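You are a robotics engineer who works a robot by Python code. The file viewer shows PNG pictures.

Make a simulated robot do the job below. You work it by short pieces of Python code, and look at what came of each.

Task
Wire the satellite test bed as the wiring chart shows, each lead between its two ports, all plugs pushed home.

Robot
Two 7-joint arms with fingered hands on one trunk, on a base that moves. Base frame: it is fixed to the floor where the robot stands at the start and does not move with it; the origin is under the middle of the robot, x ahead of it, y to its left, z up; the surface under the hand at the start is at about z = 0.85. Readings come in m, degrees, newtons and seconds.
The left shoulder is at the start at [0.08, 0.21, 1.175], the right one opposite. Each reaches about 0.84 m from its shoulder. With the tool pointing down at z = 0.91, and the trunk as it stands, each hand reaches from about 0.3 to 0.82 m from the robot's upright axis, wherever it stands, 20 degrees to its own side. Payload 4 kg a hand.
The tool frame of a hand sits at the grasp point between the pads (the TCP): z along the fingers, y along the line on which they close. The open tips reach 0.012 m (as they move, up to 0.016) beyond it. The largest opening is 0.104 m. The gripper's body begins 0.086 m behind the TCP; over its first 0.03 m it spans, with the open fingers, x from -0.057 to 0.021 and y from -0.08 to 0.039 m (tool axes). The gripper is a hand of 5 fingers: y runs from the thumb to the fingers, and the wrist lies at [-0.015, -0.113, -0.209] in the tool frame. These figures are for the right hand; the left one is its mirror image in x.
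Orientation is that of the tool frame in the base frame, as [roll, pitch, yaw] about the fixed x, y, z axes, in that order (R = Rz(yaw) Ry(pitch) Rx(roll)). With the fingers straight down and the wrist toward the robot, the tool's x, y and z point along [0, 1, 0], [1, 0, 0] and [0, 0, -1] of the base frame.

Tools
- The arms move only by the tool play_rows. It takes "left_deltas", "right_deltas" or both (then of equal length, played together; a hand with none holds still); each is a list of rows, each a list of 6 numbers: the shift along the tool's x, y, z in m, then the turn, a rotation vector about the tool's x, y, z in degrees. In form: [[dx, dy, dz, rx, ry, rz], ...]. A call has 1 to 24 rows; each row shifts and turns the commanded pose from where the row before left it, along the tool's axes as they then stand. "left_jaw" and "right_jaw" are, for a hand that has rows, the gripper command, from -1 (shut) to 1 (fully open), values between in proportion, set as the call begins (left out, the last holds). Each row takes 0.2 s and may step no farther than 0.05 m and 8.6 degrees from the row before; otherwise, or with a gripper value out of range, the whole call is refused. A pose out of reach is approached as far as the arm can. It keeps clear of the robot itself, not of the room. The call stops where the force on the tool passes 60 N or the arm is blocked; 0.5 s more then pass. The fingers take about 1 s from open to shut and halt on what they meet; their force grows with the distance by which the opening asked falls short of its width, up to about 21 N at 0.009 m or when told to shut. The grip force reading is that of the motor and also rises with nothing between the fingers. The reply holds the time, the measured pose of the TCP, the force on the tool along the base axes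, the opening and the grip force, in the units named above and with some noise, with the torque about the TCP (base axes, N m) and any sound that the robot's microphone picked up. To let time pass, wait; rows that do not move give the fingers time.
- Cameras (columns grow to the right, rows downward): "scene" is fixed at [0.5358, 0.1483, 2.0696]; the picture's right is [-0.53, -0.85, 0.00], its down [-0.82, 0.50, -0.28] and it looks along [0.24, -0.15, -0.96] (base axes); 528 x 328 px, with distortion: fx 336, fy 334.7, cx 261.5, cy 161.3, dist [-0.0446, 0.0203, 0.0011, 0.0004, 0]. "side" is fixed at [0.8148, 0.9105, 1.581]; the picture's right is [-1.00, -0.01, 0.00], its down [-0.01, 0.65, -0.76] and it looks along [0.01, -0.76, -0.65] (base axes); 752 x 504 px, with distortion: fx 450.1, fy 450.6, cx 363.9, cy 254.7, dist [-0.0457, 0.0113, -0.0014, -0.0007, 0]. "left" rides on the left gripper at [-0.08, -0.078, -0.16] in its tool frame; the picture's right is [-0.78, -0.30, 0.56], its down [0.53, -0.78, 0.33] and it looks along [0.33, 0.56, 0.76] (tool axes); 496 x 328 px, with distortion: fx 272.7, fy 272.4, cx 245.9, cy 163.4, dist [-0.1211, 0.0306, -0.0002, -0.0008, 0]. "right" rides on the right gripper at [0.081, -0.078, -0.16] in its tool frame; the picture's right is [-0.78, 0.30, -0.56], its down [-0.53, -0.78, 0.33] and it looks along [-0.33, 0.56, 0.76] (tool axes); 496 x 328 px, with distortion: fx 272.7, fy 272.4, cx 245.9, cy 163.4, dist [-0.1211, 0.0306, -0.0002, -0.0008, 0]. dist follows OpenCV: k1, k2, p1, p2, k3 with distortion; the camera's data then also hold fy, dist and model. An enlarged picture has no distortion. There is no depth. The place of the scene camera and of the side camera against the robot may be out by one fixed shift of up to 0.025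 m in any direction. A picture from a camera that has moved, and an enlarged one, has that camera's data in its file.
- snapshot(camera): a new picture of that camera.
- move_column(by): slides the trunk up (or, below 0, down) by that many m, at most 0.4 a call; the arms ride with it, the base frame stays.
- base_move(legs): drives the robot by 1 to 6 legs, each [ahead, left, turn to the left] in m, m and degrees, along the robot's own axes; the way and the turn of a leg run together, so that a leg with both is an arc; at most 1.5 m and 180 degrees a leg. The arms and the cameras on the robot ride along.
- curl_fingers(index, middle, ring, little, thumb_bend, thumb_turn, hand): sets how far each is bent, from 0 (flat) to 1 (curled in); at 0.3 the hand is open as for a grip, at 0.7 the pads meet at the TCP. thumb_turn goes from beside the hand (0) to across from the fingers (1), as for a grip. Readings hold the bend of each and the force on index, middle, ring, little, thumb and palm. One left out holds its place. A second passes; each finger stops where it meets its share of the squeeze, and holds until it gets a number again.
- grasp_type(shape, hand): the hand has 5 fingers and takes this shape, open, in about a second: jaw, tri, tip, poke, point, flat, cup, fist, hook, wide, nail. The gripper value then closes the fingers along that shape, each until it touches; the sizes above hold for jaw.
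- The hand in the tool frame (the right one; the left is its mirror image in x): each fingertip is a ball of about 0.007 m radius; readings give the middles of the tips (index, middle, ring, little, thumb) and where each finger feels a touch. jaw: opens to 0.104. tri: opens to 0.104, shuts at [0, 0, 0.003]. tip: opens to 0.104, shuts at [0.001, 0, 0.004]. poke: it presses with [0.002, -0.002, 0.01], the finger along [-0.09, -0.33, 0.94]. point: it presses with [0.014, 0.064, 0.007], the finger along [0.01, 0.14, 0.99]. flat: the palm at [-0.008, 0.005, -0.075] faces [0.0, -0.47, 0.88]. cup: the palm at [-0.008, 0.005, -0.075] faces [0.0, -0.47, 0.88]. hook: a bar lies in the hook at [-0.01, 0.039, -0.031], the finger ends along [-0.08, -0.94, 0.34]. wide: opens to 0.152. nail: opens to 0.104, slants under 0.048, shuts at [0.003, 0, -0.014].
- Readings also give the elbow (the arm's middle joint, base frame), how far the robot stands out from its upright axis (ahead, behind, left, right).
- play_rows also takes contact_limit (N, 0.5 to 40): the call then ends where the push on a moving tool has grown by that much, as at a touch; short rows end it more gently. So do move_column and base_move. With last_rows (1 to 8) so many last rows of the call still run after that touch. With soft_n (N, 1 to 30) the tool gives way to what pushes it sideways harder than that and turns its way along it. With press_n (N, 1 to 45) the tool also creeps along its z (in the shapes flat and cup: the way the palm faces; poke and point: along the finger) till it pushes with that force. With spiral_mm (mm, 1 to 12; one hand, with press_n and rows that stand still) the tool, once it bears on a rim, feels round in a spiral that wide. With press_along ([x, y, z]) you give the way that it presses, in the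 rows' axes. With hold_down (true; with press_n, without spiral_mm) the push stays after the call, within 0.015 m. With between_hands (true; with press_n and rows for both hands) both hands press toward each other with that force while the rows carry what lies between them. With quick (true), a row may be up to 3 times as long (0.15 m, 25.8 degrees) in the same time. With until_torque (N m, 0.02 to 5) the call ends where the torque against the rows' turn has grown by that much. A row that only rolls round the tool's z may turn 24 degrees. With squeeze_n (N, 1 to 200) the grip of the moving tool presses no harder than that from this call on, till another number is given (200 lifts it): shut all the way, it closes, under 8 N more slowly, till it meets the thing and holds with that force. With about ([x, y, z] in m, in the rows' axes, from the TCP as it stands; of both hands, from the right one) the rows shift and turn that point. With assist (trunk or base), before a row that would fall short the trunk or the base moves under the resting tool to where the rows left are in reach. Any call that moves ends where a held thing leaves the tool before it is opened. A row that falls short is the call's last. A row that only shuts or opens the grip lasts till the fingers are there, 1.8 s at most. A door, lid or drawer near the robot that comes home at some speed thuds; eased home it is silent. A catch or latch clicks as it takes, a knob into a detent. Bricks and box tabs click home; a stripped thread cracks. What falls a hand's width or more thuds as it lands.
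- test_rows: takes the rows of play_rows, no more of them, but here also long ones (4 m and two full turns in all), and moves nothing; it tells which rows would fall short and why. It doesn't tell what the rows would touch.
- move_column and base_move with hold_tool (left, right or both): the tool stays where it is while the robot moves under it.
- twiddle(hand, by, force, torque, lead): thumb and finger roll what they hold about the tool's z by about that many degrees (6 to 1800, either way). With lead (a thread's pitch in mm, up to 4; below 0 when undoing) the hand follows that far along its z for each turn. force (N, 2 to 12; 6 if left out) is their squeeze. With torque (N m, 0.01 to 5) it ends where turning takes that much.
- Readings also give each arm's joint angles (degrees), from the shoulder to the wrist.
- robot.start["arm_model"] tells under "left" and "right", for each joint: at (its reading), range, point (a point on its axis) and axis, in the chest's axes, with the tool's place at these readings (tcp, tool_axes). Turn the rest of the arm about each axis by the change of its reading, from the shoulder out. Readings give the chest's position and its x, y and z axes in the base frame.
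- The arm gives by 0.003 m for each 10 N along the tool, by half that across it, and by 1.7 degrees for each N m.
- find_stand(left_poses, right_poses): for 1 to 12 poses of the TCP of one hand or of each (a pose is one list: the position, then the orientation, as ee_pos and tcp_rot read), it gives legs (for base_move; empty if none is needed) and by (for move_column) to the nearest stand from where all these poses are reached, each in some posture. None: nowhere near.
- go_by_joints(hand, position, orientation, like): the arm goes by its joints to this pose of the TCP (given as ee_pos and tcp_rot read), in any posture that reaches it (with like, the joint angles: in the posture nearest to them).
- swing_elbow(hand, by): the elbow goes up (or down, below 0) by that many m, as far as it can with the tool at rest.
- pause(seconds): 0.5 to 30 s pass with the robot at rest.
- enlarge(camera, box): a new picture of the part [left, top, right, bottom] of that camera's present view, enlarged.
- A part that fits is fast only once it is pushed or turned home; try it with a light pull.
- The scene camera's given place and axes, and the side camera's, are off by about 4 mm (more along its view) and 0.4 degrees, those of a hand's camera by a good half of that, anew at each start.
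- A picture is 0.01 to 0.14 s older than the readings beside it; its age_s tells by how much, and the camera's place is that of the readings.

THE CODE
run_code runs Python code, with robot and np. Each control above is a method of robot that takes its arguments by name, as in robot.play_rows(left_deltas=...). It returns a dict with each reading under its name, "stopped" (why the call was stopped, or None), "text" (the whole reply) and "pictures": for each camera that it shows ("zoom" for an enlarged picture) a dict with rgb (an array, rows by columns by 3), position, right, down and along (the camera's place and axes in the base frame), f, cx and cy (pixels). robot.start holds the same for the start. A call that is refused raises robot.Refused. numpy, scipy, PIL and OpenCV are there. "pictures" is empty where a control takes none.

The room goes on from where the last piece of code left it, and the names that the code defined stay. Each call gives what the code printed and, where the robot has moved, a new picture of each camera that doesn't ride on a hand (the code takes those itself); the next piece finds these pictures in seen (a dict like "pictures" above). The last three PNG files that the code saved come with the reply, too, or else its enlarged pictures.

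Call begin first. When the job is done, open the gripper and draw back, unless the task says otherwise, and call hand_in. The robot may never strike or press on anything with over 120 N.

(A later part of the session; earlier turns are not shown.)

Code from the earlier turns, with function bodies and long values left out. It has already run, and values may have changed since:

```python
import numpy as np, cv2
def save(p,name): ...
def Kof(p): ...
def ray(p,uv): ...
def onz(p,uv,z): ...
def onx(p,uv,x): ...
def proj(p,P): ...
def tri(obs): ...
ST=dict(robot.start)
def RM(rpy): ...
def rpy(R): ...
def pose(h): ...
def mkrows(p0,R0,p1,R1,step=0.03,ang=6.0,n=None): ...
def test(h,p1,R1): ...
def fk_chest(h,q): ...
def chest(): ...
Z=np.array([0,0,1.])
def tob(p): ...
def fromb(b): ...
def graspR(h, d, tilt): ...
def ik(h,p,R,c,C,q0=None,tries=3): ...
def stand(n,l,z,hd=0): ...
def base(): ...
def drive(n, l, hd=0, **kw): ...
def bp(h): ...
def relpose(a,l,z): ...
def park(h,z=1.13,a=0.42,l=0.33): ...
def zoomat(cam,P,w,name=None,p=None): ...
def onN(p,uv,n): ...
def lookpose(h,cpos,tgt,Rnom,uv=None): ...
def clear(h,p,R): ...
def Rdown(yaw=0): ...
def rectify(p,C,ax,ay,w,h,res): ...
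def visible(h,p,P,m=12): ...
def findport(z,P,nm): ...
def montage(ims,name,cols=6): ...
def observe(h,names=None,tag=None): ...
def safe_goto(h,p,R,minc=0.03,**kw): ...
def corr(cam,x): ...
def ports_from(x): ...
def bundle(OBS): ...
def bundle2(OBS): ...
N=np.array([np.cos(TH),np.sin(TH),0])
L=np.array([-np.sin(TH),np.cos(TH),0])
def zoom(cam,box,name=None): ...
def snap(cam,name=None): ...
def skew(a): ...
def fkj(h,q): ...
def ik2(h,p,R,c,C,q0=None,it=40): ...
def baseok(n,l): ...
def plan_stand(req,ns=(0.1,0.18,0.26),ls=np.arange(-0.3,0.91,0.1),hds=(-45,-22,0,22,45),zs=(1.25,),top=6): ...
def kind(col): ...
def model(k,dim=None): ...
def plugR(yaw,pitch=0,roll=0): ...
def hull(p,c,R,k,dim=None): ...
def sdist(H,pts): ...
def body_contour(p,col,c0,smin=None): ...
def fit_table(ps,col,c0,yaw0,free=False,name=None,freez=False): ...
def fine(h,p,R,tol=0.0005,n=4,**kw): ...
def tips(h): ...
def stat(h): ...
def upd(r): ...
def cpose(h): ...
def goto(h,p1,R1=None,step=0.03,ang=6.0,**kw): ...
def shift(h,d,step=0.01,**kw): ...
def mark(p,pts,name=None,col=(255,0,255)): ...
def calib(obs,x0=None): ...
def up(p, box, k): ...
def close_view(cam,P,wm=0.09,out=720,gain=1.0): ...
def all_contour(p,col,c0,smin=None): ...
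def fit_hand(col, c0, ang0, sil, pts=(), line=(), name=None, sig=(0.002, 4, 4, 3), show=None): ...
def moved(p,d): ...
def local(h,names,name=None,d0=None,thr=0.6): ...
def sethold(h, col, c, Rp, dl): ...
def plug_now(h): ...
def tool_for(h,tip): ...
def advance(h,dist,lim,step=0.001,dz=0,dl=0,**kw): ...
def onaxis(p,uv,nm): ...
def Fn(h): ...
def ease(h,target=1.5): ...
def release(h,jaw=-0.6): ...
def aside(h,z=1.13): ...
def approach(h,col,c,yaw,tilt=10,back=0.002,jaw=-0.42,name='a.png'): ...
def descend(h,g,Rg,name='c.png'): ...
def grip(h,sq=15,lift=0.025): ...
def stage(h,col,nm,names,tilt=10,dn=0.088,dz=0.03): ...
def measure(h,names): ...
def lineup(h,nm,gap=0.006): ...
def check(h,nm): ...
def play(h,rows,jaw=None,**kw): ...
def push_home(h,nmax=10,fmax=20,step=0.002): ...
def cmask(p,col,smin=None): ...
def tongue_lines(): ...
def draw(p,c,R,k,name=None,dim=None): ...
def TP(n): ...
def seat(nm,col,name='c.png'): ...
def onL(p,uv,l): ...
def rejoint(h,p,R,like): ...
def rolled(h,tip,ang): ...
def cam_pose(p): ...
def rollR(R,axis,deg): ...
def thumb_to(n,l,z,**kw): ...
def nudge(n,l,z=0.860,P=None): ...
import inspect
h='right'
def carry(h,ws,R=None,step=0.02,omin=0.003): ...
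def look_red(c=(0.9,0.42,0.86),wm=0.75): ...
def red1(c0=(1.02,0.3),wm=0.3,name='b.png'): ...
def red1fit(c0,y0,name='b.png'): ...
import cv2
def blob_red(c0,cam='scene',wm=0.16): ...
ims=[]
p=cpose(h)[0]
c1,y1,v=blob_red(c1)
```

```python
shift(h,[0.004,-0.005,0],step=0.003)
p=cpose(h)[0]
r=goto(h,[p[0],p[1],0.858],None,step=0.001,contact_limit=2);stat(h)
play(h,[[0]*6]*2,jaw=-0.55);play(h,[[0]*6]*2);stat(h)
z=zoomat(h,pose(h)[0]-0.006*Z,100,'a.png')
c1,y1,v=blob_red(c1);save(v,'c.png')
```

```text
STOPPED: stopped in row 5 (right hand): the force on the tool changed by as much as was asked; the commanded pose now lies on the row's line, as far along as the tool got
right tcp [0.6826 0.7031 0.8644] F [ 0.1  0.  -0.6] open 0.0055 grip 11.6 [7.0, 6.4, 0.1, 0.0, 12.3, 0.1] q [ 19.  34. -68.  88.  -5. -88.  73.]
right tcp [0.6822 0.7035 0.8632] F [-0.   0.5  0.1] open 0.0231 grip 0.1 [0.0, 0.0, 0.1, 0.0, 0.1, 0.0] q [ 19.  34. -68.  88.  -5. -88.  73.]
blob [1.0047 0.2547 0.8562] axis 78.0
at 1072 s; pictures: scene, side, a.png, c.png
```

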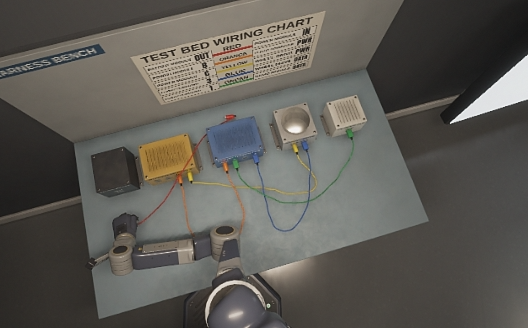

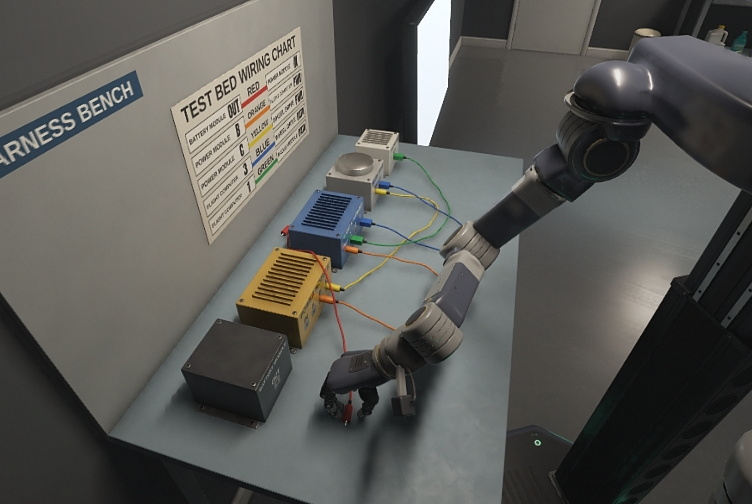

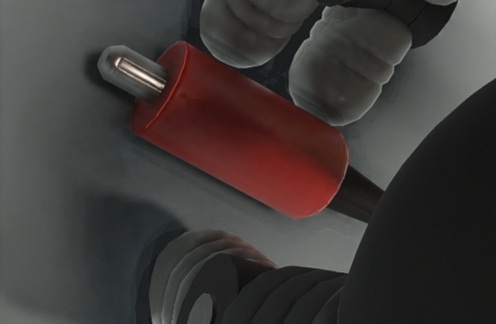

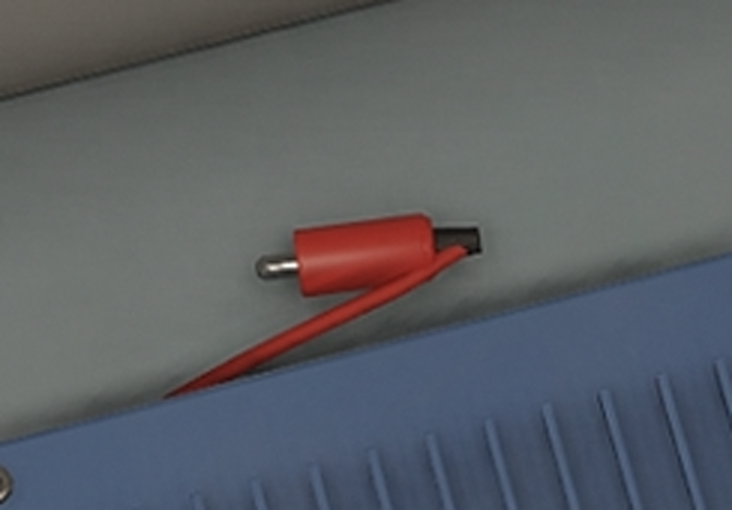

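```python
shift(h,[0,0,0.03],step=0.005);shift(h,[0,0,0.11],step=0.025)
c2,y2,v=blob_red(fromb([0.69,0.70,0.856]),cam='side');save(v,'a.png')
c1,y1,v=blob_red(c1);save(v,'c.png')
d=plugR(82)[:,0];Rg=rollR(graspR('right',d,2),d,-2)
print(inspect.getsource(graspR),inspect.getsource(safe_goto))
print(test(h,fromb([1.005,0.255,1.0]),Rg));print(test(h,fromb([1.005,0.255,0.86]),Rg))
```

```text
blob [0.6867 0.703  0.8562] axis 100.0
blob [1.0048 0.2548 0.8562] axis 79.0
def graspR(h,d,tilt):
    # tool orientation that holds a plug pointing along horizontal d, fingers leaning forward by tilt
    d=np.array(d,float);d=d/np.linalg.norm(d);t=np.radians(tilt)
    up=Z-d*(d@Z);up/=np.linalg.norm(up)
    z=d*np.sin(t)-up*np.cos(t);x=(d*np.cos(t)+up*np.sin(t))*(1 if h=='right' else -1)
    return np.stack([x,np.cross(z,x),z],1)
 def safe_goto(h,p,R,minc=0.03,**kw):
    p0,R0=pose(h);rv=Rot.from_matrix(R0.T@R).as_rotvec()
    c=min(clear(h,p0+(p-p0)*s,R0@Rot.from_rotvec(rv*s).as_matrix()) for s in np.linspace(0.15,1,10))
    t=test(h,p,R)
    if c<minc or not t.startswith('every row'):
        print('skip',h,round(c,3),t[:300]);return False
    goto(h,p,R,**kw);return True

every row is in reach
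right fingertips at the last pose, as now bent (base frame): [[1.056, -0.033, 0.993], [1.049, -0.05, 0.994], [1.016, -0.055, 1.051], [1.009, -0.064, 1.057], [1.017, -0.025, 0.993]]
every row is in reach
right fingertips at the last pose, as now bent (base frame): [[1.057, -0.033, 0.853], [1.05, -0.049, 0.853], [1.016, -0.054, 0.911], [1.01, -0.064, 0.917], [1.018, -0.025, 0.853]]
at 1075 s; pictures: scene, side, a.png, c.png
```

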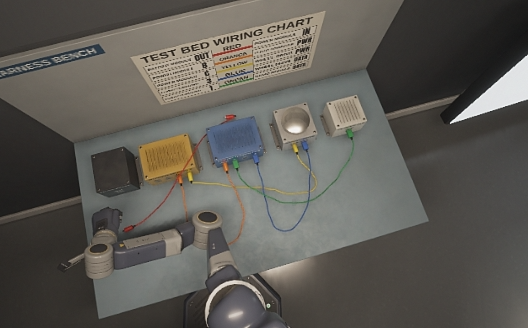

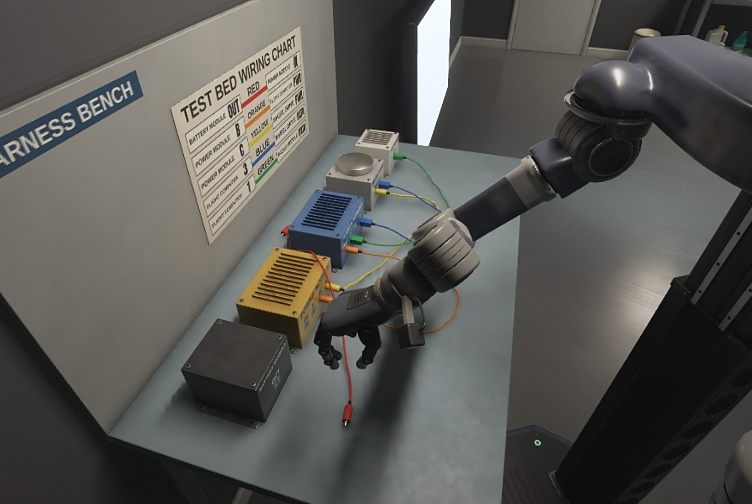

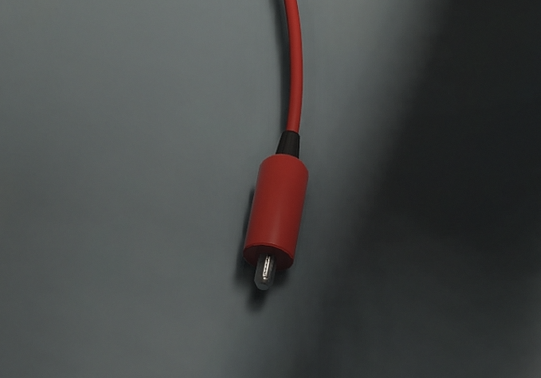

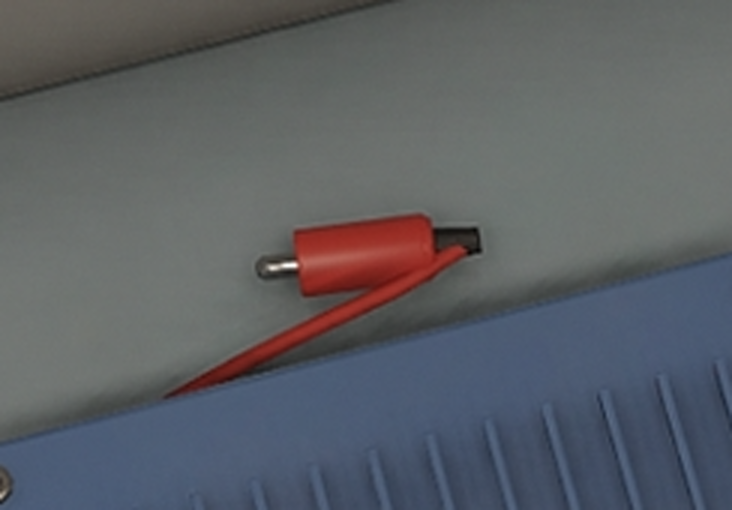

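```python
goto(h,fromb([0.76,0.60,1.03]),None,step=0.03)
goto(h,fromb([0.96,0.28,1.03]),Rg,step=0.03)
goto(h,fromb([1.004,0.253,0.985]),Rg,step=0.015,contact_limit=3);play(h,[[0]*6]*2,jaw=-0.56);stat(h)
z=zoomat(h,c1,90,'a.png')
vs=close_view('side',fromb([1.0,0.26,0.95]),wm=0.3,gain=1.4);save(vs,'c.png')
```

```text
right tcp [1.0047 0.2541 0.9841] F [0.4 0.  0.7] open 0.0243 grip 0.0 [0.0, 0.0, 0.0, 0.0, 0.1, 0.1] q [ 58.  62. -37.  52.  28. -66.  11.]
at 1084 s; pictures: scene, side, a.png, c.png
```

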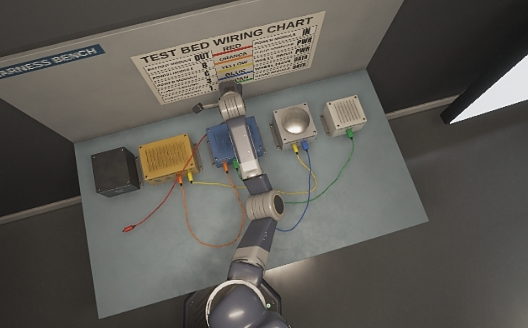

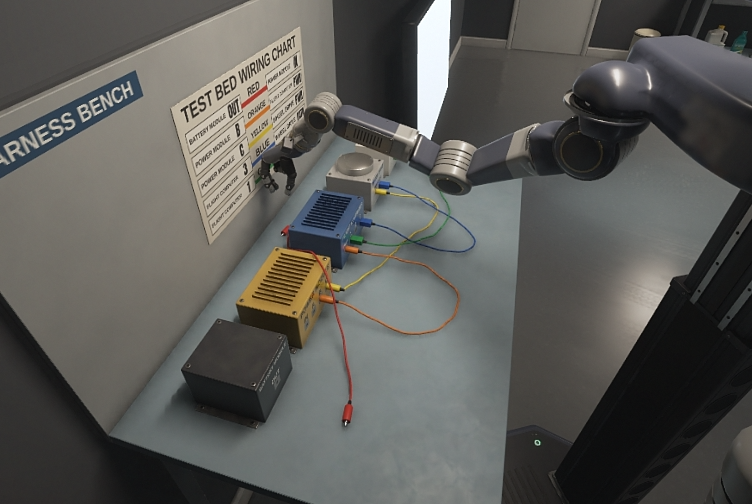

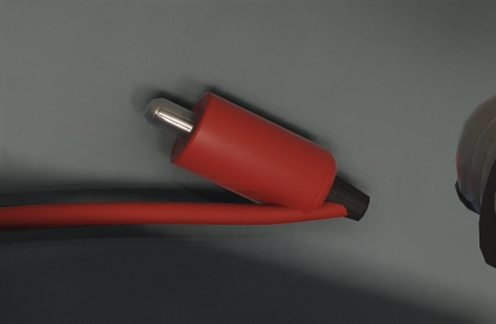

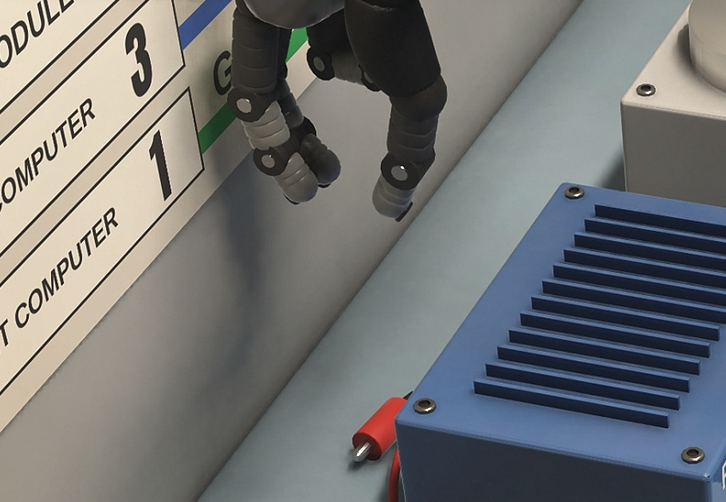

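```python
c,yaw=fit_table([z],'red',c1,79,name='a.png')
d=plugR(81)[:,0];Rg=rollR(graspR('right',d,2),d,-2);g=c-0.001*d
print(tob(c),tob(g))
r=goto(h,[g[0],g[1],0.93],Rg,step=0.005,contact_limit=2.5);stat(h)
if not r['stopped']:
    r=goto(h,[g[0],g[1],0.888],Rg,step=0.004,contact_limit=2.5);stat(h)
play(h,[[0]*6]);z=zoomat(h,c,100,'b.png');print(tob(np.array(ST['right_elbow'])))
vs=close_view('side',fromb([0.98,0.26,0.93]),wm=0.3,gain=1.4);save(vs,'c.png')
```

```text
red fit [1004.   253.1   80.6] rms 1.36
[1.004  0.2531 0.8562] [1.0038 0.2521 0.8562]
right tcp [1.0037 0.2514 0.9292] F [-0.4 -0.3  0.8] open 0.0243 grip 0.0 [0.0, 0.0, 0.1, 0.0, 0.0, 0.0] q [ 57.  57. -37.  48.  26. -60.  10.]
right tcp [1.0036 0.2539 0.8868] F [ 1.1 -0.4  0.3] open 0.0243 grip 0.1 [0.0, 0.0, 0.0, 0.0, 0.1, 0.0] q [ 56.  55. -37.  44.  26. -53.   9.]
[0.5799 0.2452 1.0647]
at 1090 s; pictures: scene, side, a.png, b.png, c.png
```

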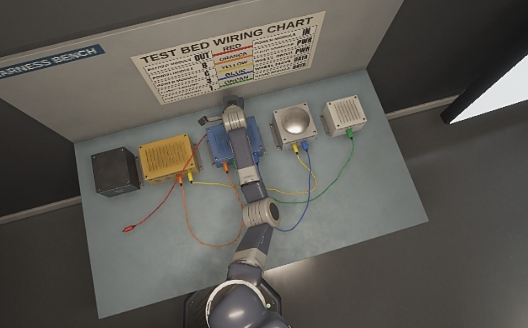

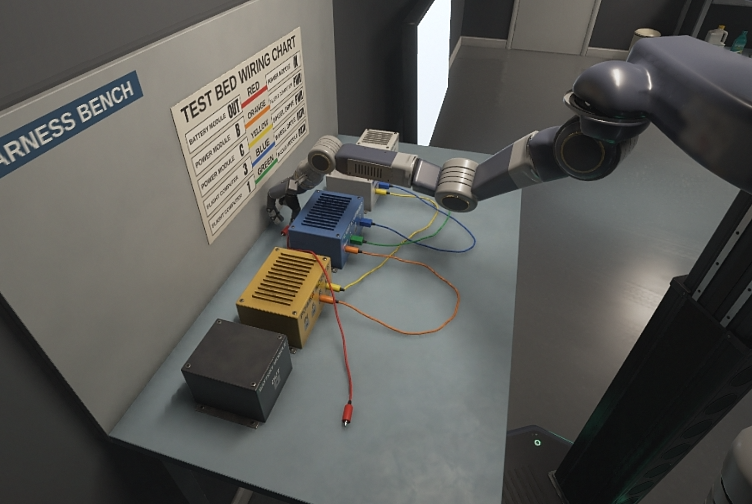

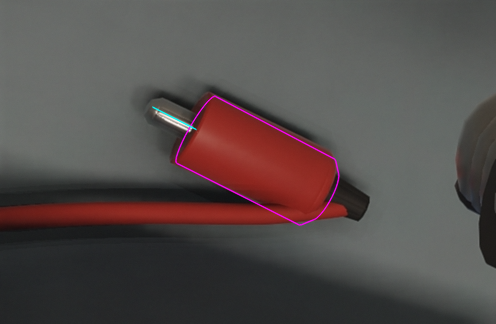

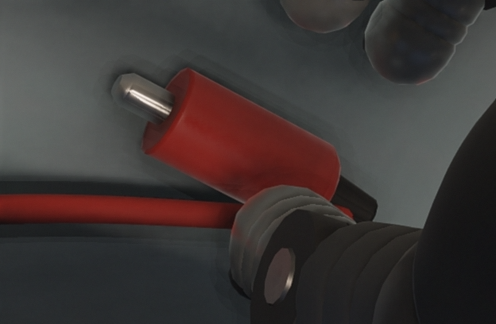

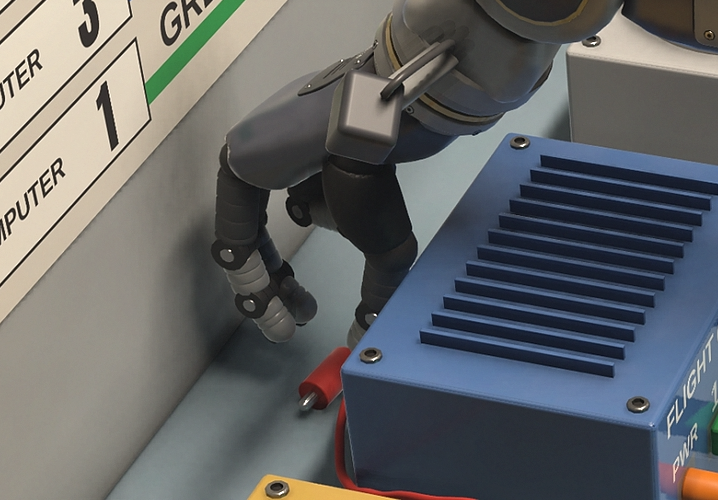

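```python
g=fromb([1.0045,0.2525,0.856])
z=descend(h,g,Rg,'a.png')
vs=close_view('side',fromb([0.98,0.26,0.92]),wm=0.3,gain=1.4);save(vs,'c.png')
```

```text
STOPPED: stopped in row 8 (right hand): the force on the tool changed by as much as was asked; the commanded pose now lies on the row's line, as far along as the tool got
right tcp [1.0037 0.252  0.8628] F [-0.8 -1.2 -0.4] open 0.0242 grip 0.1 [0.0, 0.0, 0.0, 0.0, 0.1, 0.0] q [ 56.  54. -38.  40.  26. -49.   9.]
[[1.0233 0.2583 0.8596]
 [1.0208 0.2399 0.859 ]
 [0.9844 0.2557 0.8598]] None
at 1093 s; pictures: scene, side, a.png, c.png
```

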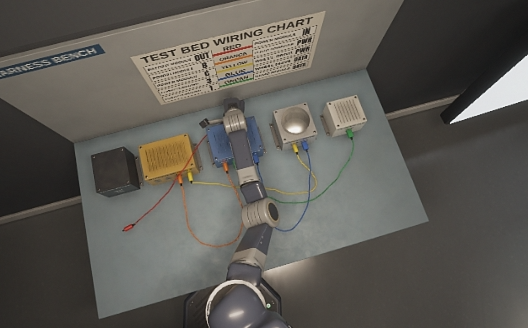

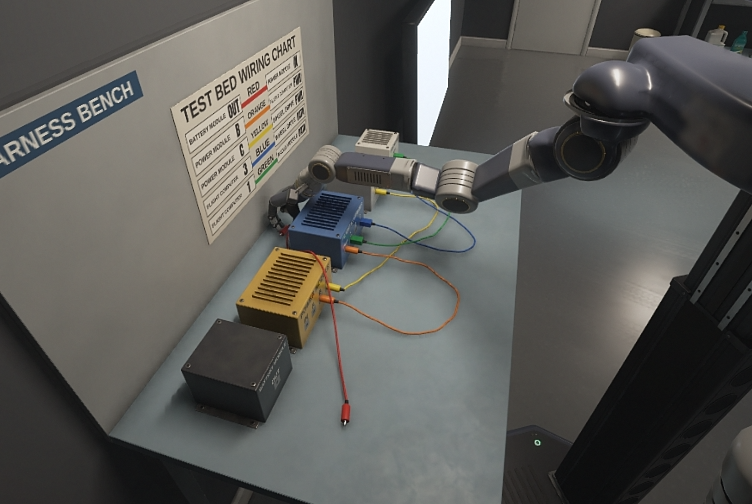

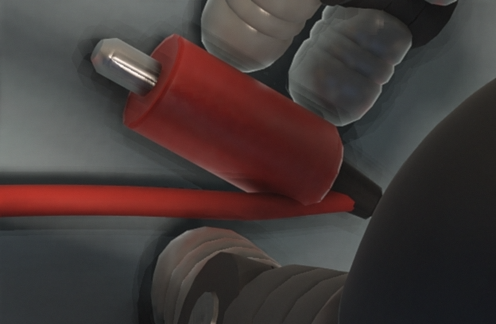

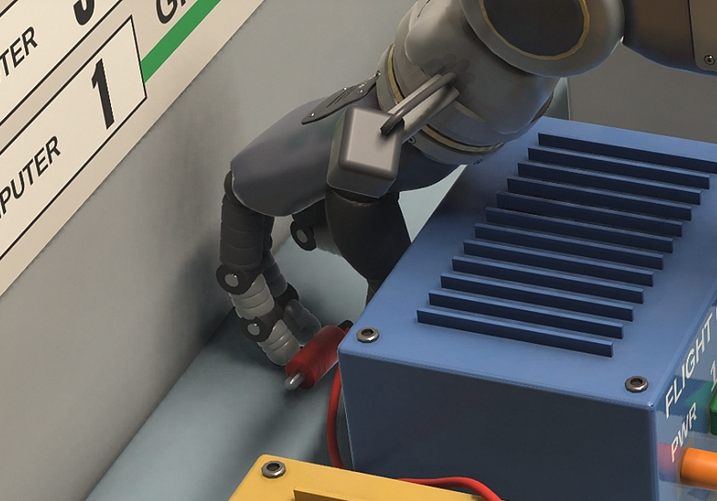

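```python
shift(h,[0.0012,0,0],step=0.001,contact_limit=3)
shift(h,[0,0,-0.0015],step=0.0007);play(h,[[0]*6]*2);stat(h);print(tips(h)[[0,1,4]])
zz=grip(h,sq=12,lift=0.02);print(ST['right_fingertips'])
```

```text
right tcp [1.0067 0.254  0.8631] F [-0.6 -0.7  4.1] open 0.0222 grip 0.0 [0.0, 0.0, 0.0, 0.1, 3.5, 0.0] q [ 55.  55. -38.  39.  26. -49.   9.]
[[1.0263 0.2603 0.8599]
 [1.0238 0.2419 0.8593]
 [0.9872 0.2579 0.8599]]
right tcp [1.0075 0.2538 0.8665] F [-2.1  0.2  7.5] open 0.0089 grip 11.8 [4.6, 4.7, 0.1, 0.0, 2.3, 0.1] q [ 55.  55. -38.  40.  26. -49.  10.]
[[0.0088, 0.0101, 0.0064], [-0.0094, 0.0119, 0.0058], None, None, [-0.001, -0.002, 0.0047]]
right tcp [1.006  0.2534 0.8805] F [ 0.4 -0.4  0.3] open 0.0032 grip 11.7 [0.0, 0.0, 0.1, 0.1, 0.1, 0.0] q [ 56.  55. -38.  43.  26. -52.  10.]
None
[[0.0065, 0.0073, 0.0026], [-0.0074, 0.0118, 0.0032], [-0.0253, -0.0041, -0.0646], [-0.037, -0.005, -0.0705], [-0.0002, -0.0013, 0.0006]]
at 1102 s; pictures: scene, side, a.png, b.png, c.png
```

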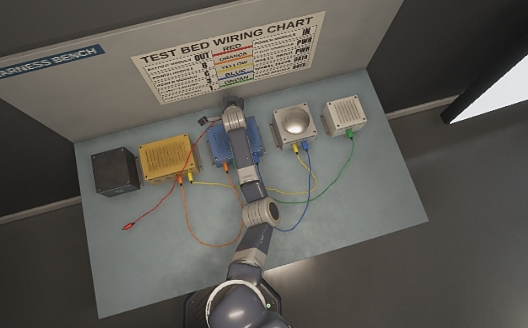

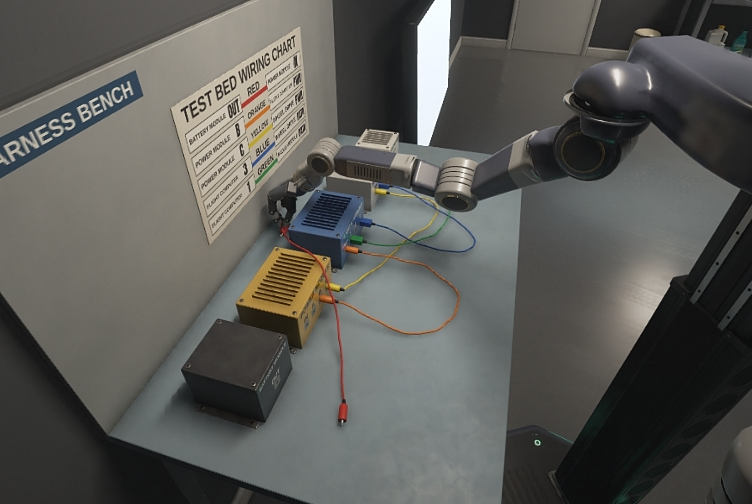

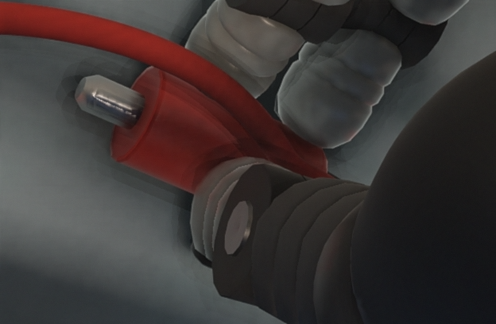

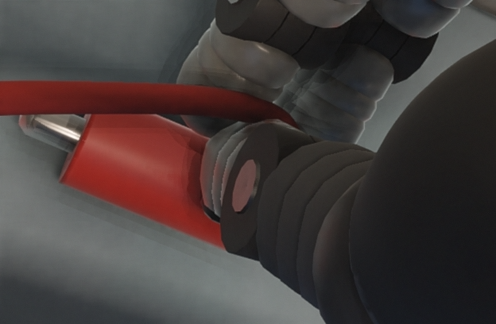

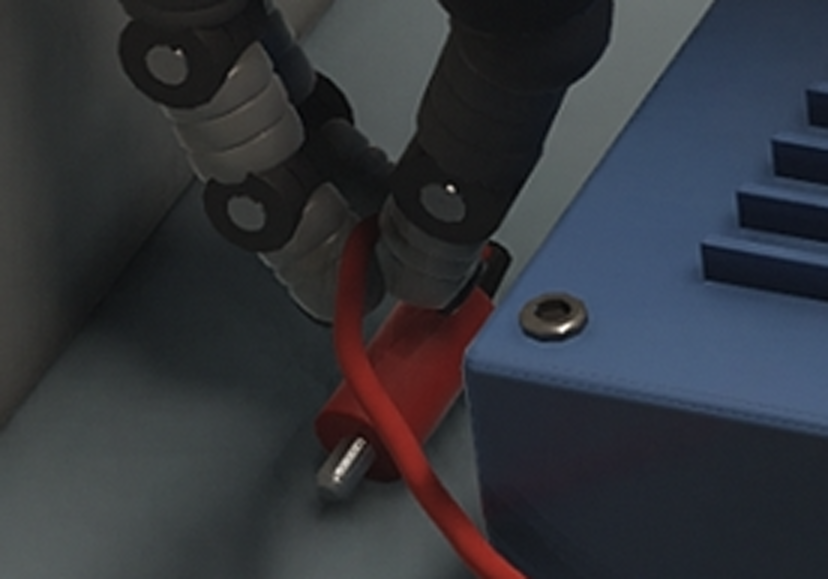

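```python
shift(h,[0,0.005,0.03],step=0.004);play(h,[[0]*6]*2);stat(h);print(ST['right_fingertips'],ST['right_touch'])
p=pose(h)[0]
z=zoomat(h,p-0.015*Z,170,'a.png')
vs=close_view('side',p-0.015*Z,wm=0.14,gain=1.6);save(vs,'b.png')
v2=close_view('side',fromb([0.85,0.48,0.9]),wm=0.6,out=900,gain=1.3);save(v2,'c.png')
```

```text
right tcp [1.0053 0.2587 0.9112] F [-0.6  0.  -0.4] open 0.0034 grip 11.6 [0.0, 0.0, 0.0, 0.1, 0.0, 0.0] q [ 56.  56. -37.  47.  25. -57.  11.]
[[0.0065, 0.0073, 0.0026], [-0.0074, 0.0118, 0.0032], [-0.0255, -0.0032, -0.0658], [-0.0373, -0.0048, -0.0711], [-0.0002, -0.0013, 0.0006]] [[0.0088, 0.0101, 0.0064], [-0.0094, 0.0119, 0.0058], None, None, [-0.001, -0.002, 0.0047]]
at 1105 s; pictures: scene, side, a.png, b.png, c.png
```

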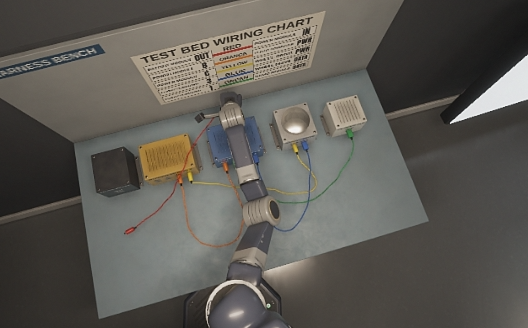

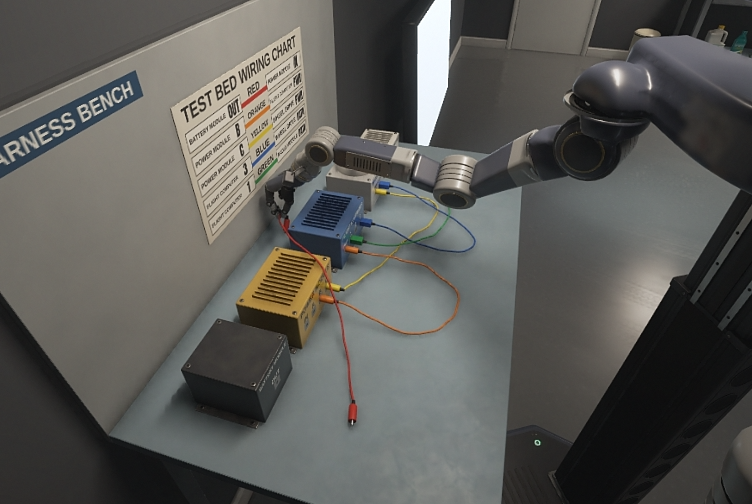

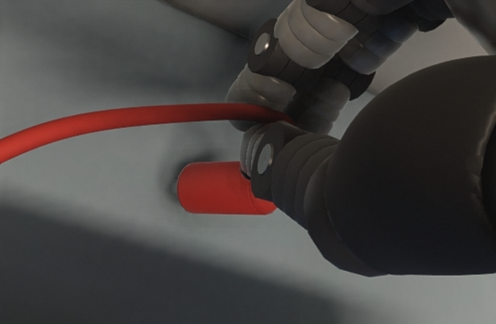

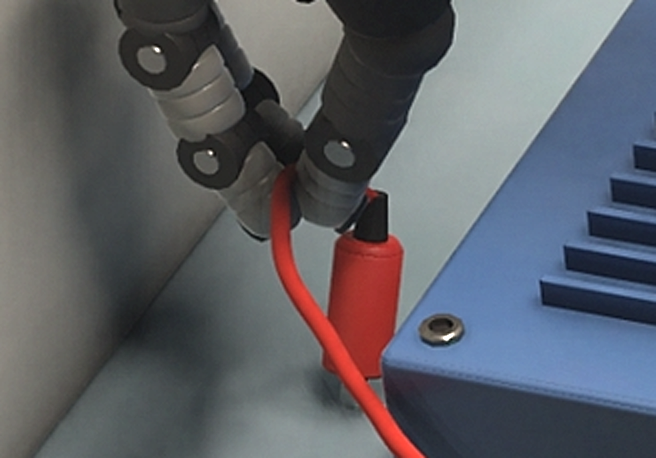

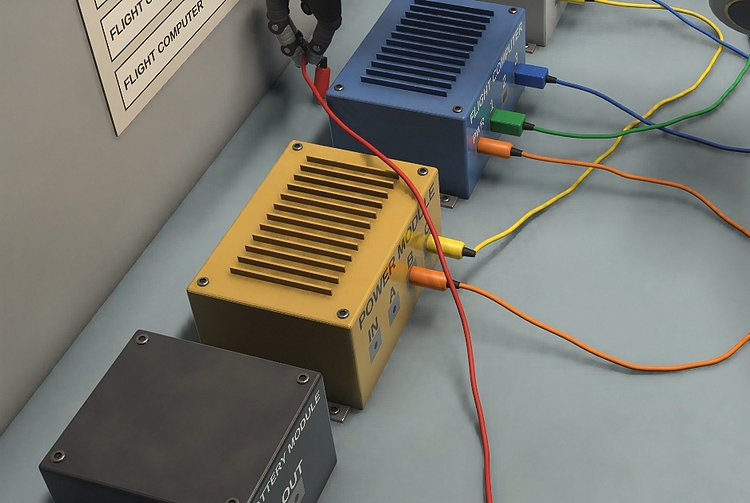

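```python
shift(h,[0,0.006,0.02],step=0.004);play(h,[[0]*6]*2);stat(h)
p=pose(h)[0]
vs1=close_view('side',p-0.02*Z,wm=0.14,gain=1.6);z1=zoomat(h,p-0.015*Z,170)
upd(robot.pause(seconds=4))
vs2=close_view('side',p-0.02*Z,wm=0.14,gain=1.6);z2=zoomat(h,p-0.015*Z,170)
montage([vs1['rgb'],vs2['rgb'],z1['rgb'],z2['rgb']],'c.png',2)
```

```text
right tcp [1.0055 0.2632 0.9315] F [-0.2 -0.8  0.9] open 0.0034 grip 12.2 [0.1, 0.0, 0.1, 0.0, 0.0, 0.0] q [ 56.  57. -37.  49.  25. -60.  12.]
at 1113 s; pictures: scene, side, c.png
```

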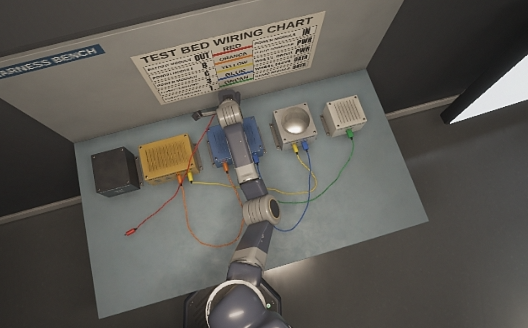

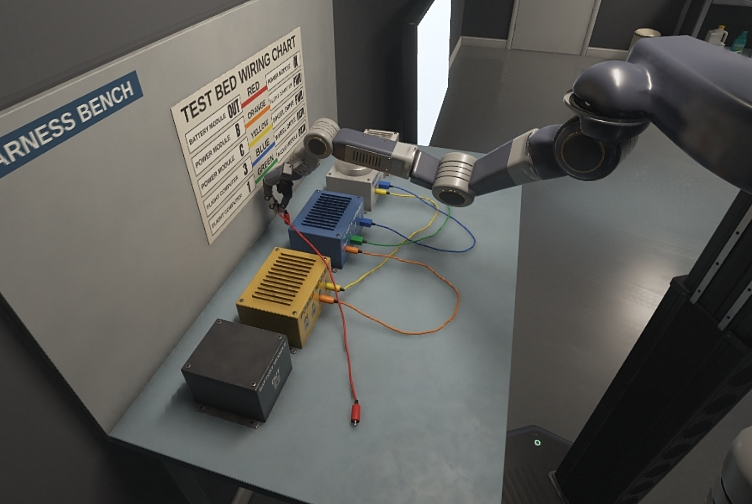

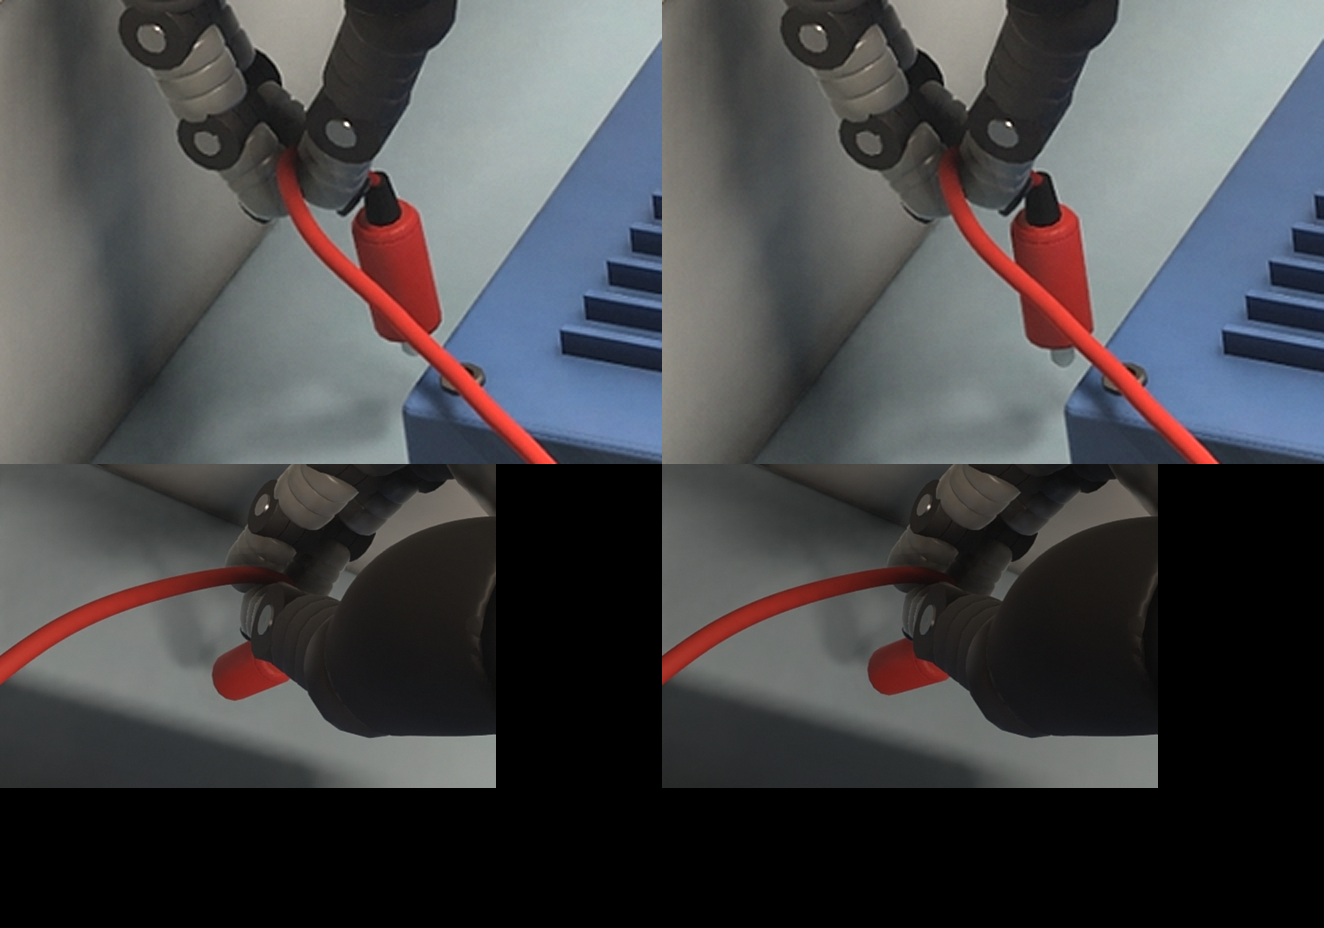

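```python
def topview(p,n0=0.40,n1=1.08,l0=-0.1,l1=0.88,z=0.851,s=1300,name='c.png'):
    W=int((l1-l0)*s);H=int((n1-n0)*s)
    ll,nn=np.meshgrid(l1-np.arange(W)/s,n1-np.arange(H)/s)
    P=nn.reshape(-1,1)*N+ll.reshape(-1,1)*L+z*Z
    uv=proj(p,P).astype(np.float32).reshape(H,W,2)
    im=cv2.remap(np.ascontiguousarray(p['rgb']),uv[...,0],uv[...,1],cv2.INTER_CUBIC)
    im=np.clip(im*1.2,0,255).astype(np.uint8)
    for n in np.arange(np.ceil(n0*10)/10,n1,0.1):
        y=int((n1-n)*s);cv2.line(im,(0,y),(W,y),(255,255,255),1);cv2.putText(im,'%.1f'%n,(2,y-3),0,0.5,(255,255,0),1)
    for l in np.arange(np.ceil(l0*10)/10,l1,0.1):
        x=int((l1-l)*s);cv2.line(im,(x,0),(x,H),(255,255,255),1);cv2.putText(im,'%.1f'%l,(x+3,14),0,0.5,(255,255,0),1)
    from PIL import Image
    Image.fromarray(im).save(name)
def top(name='c.png',cam='side',**kw):
    p=snap(cam);z=zoomat(cam,fromb([0.72,0.40,0.85]),300 if cam=='scene' else 620,p=p);topview(z,name=name,**kw)
top('c.png','scene');top('b.png','side')
R=cpose(h)[1]
for w in [(1.0,0.28,1.04),(0.85,0.29,1.05),(0.70,0.28,1.04),(0.58,0.30,1.0),(0.66,0.37,0.92),(0.66,0.42,0.865)]:
    print(w,test(h,fromb(w),R)[:60])
```

```text
(1.0, 0.28, 1.04) every row is in reach
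right fingertips at the last pose, as 
(0.85, 0.29, 1.05) every row is in reach
right fingertips at the last pose, as 
(0.7, 0.28, 1.04) every row is in reach
right fingertips at the last pose, as 
(0.58, 0.3, 1.0) right hand would fall short: row 12 (row 12: the arm would m
(0.66, 0.37, 0.92) every row is in reach
right fingertips at the last pose, as 
(0.66, 0.42, 0.865) every row is in reach
right fingertips at the last pose, as
at 1113 s; pictures: scene, side, c.png, b.png
```

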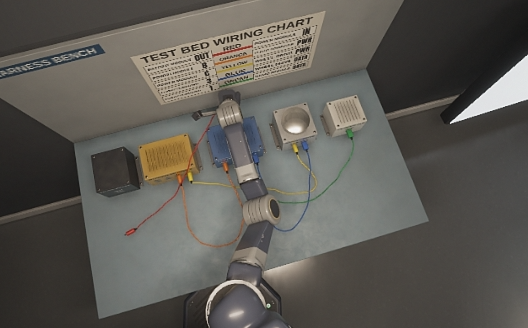

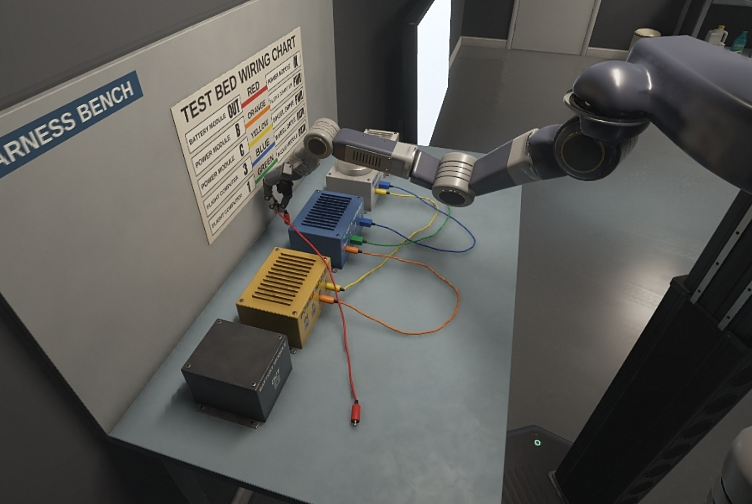

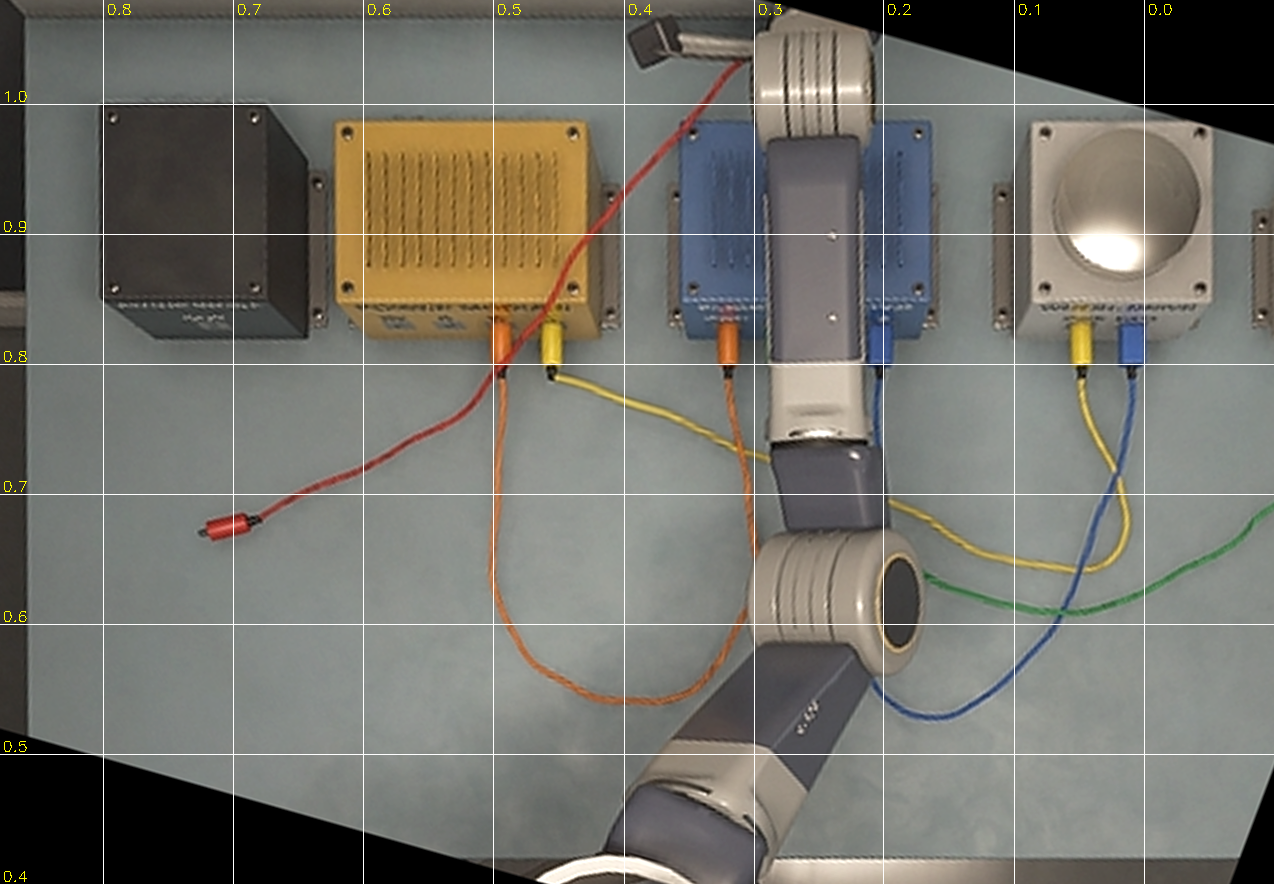

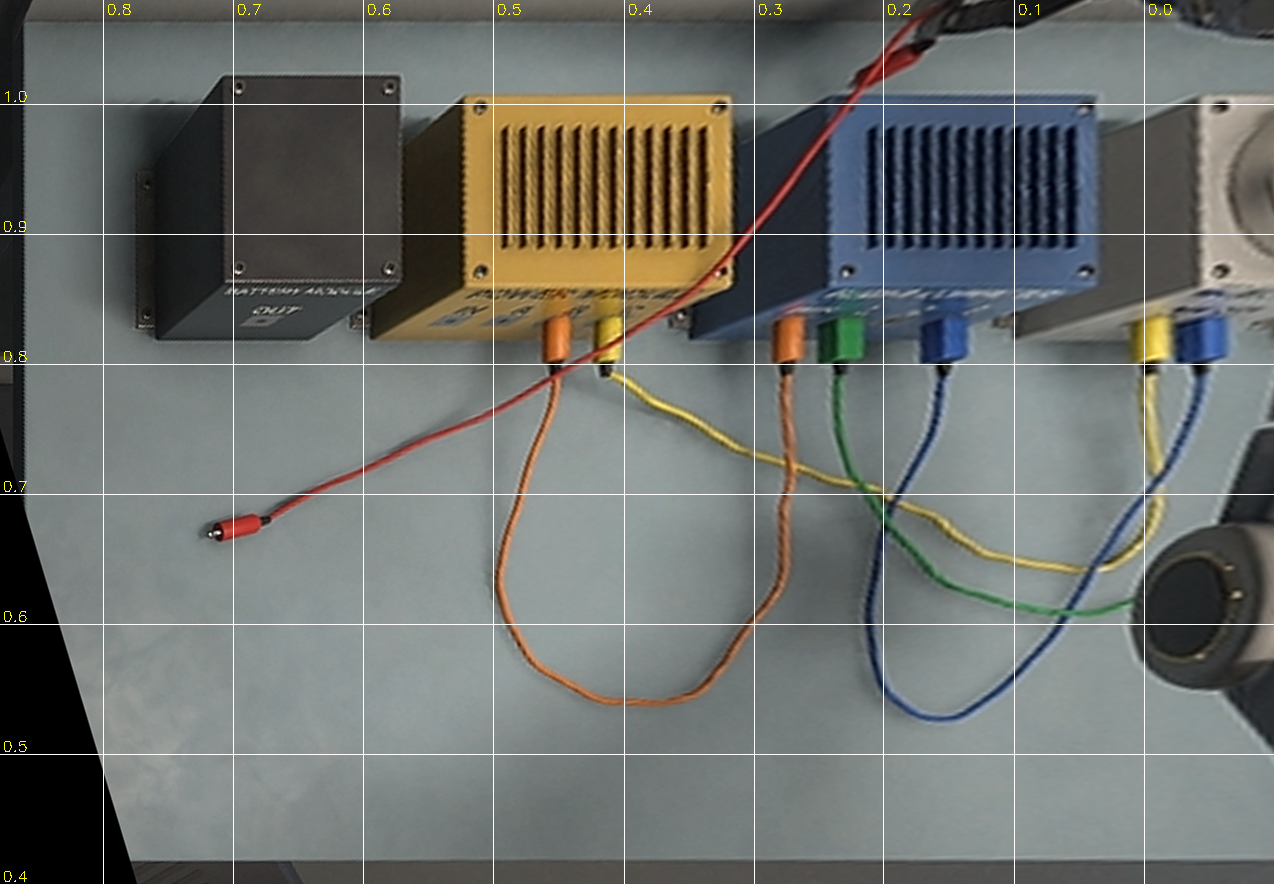

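```python
def hang(name='b.png'):
    p=pose(h)[0]
    vs=close_view('side',p-0.025*Z,wm=0.16,gain=1.6);z=zoomat(h,p-0.015*Z,170)
    montage([vs['rgb'],z['rgb']],name,2)
goto(h,fromb([1.0,0.275,0.99]),None,step=0.008);goto(h,fromb([0.995,0.28,1.04]),None,step=0.008);play(h,[[0]*6]);stat(h)
hang();v2=close_view('side',fromb([0.85,0.48,0.93]),wm=0.65,out=900,gain=1.3);save(v2,'c.png')
```

```text
right tcp [0.9931 0.2806 1.038 ] F [ 0.1  0.9 -0.3] open 0.0034 grip 12.2 [0.0, 0.0, 0.0, 0.0, 0.0, 0.1] q [ 56.  65. -36.  59.  26. -76.  16.]
at 1119 s; pictures: scene, side, b.png, c.png
```

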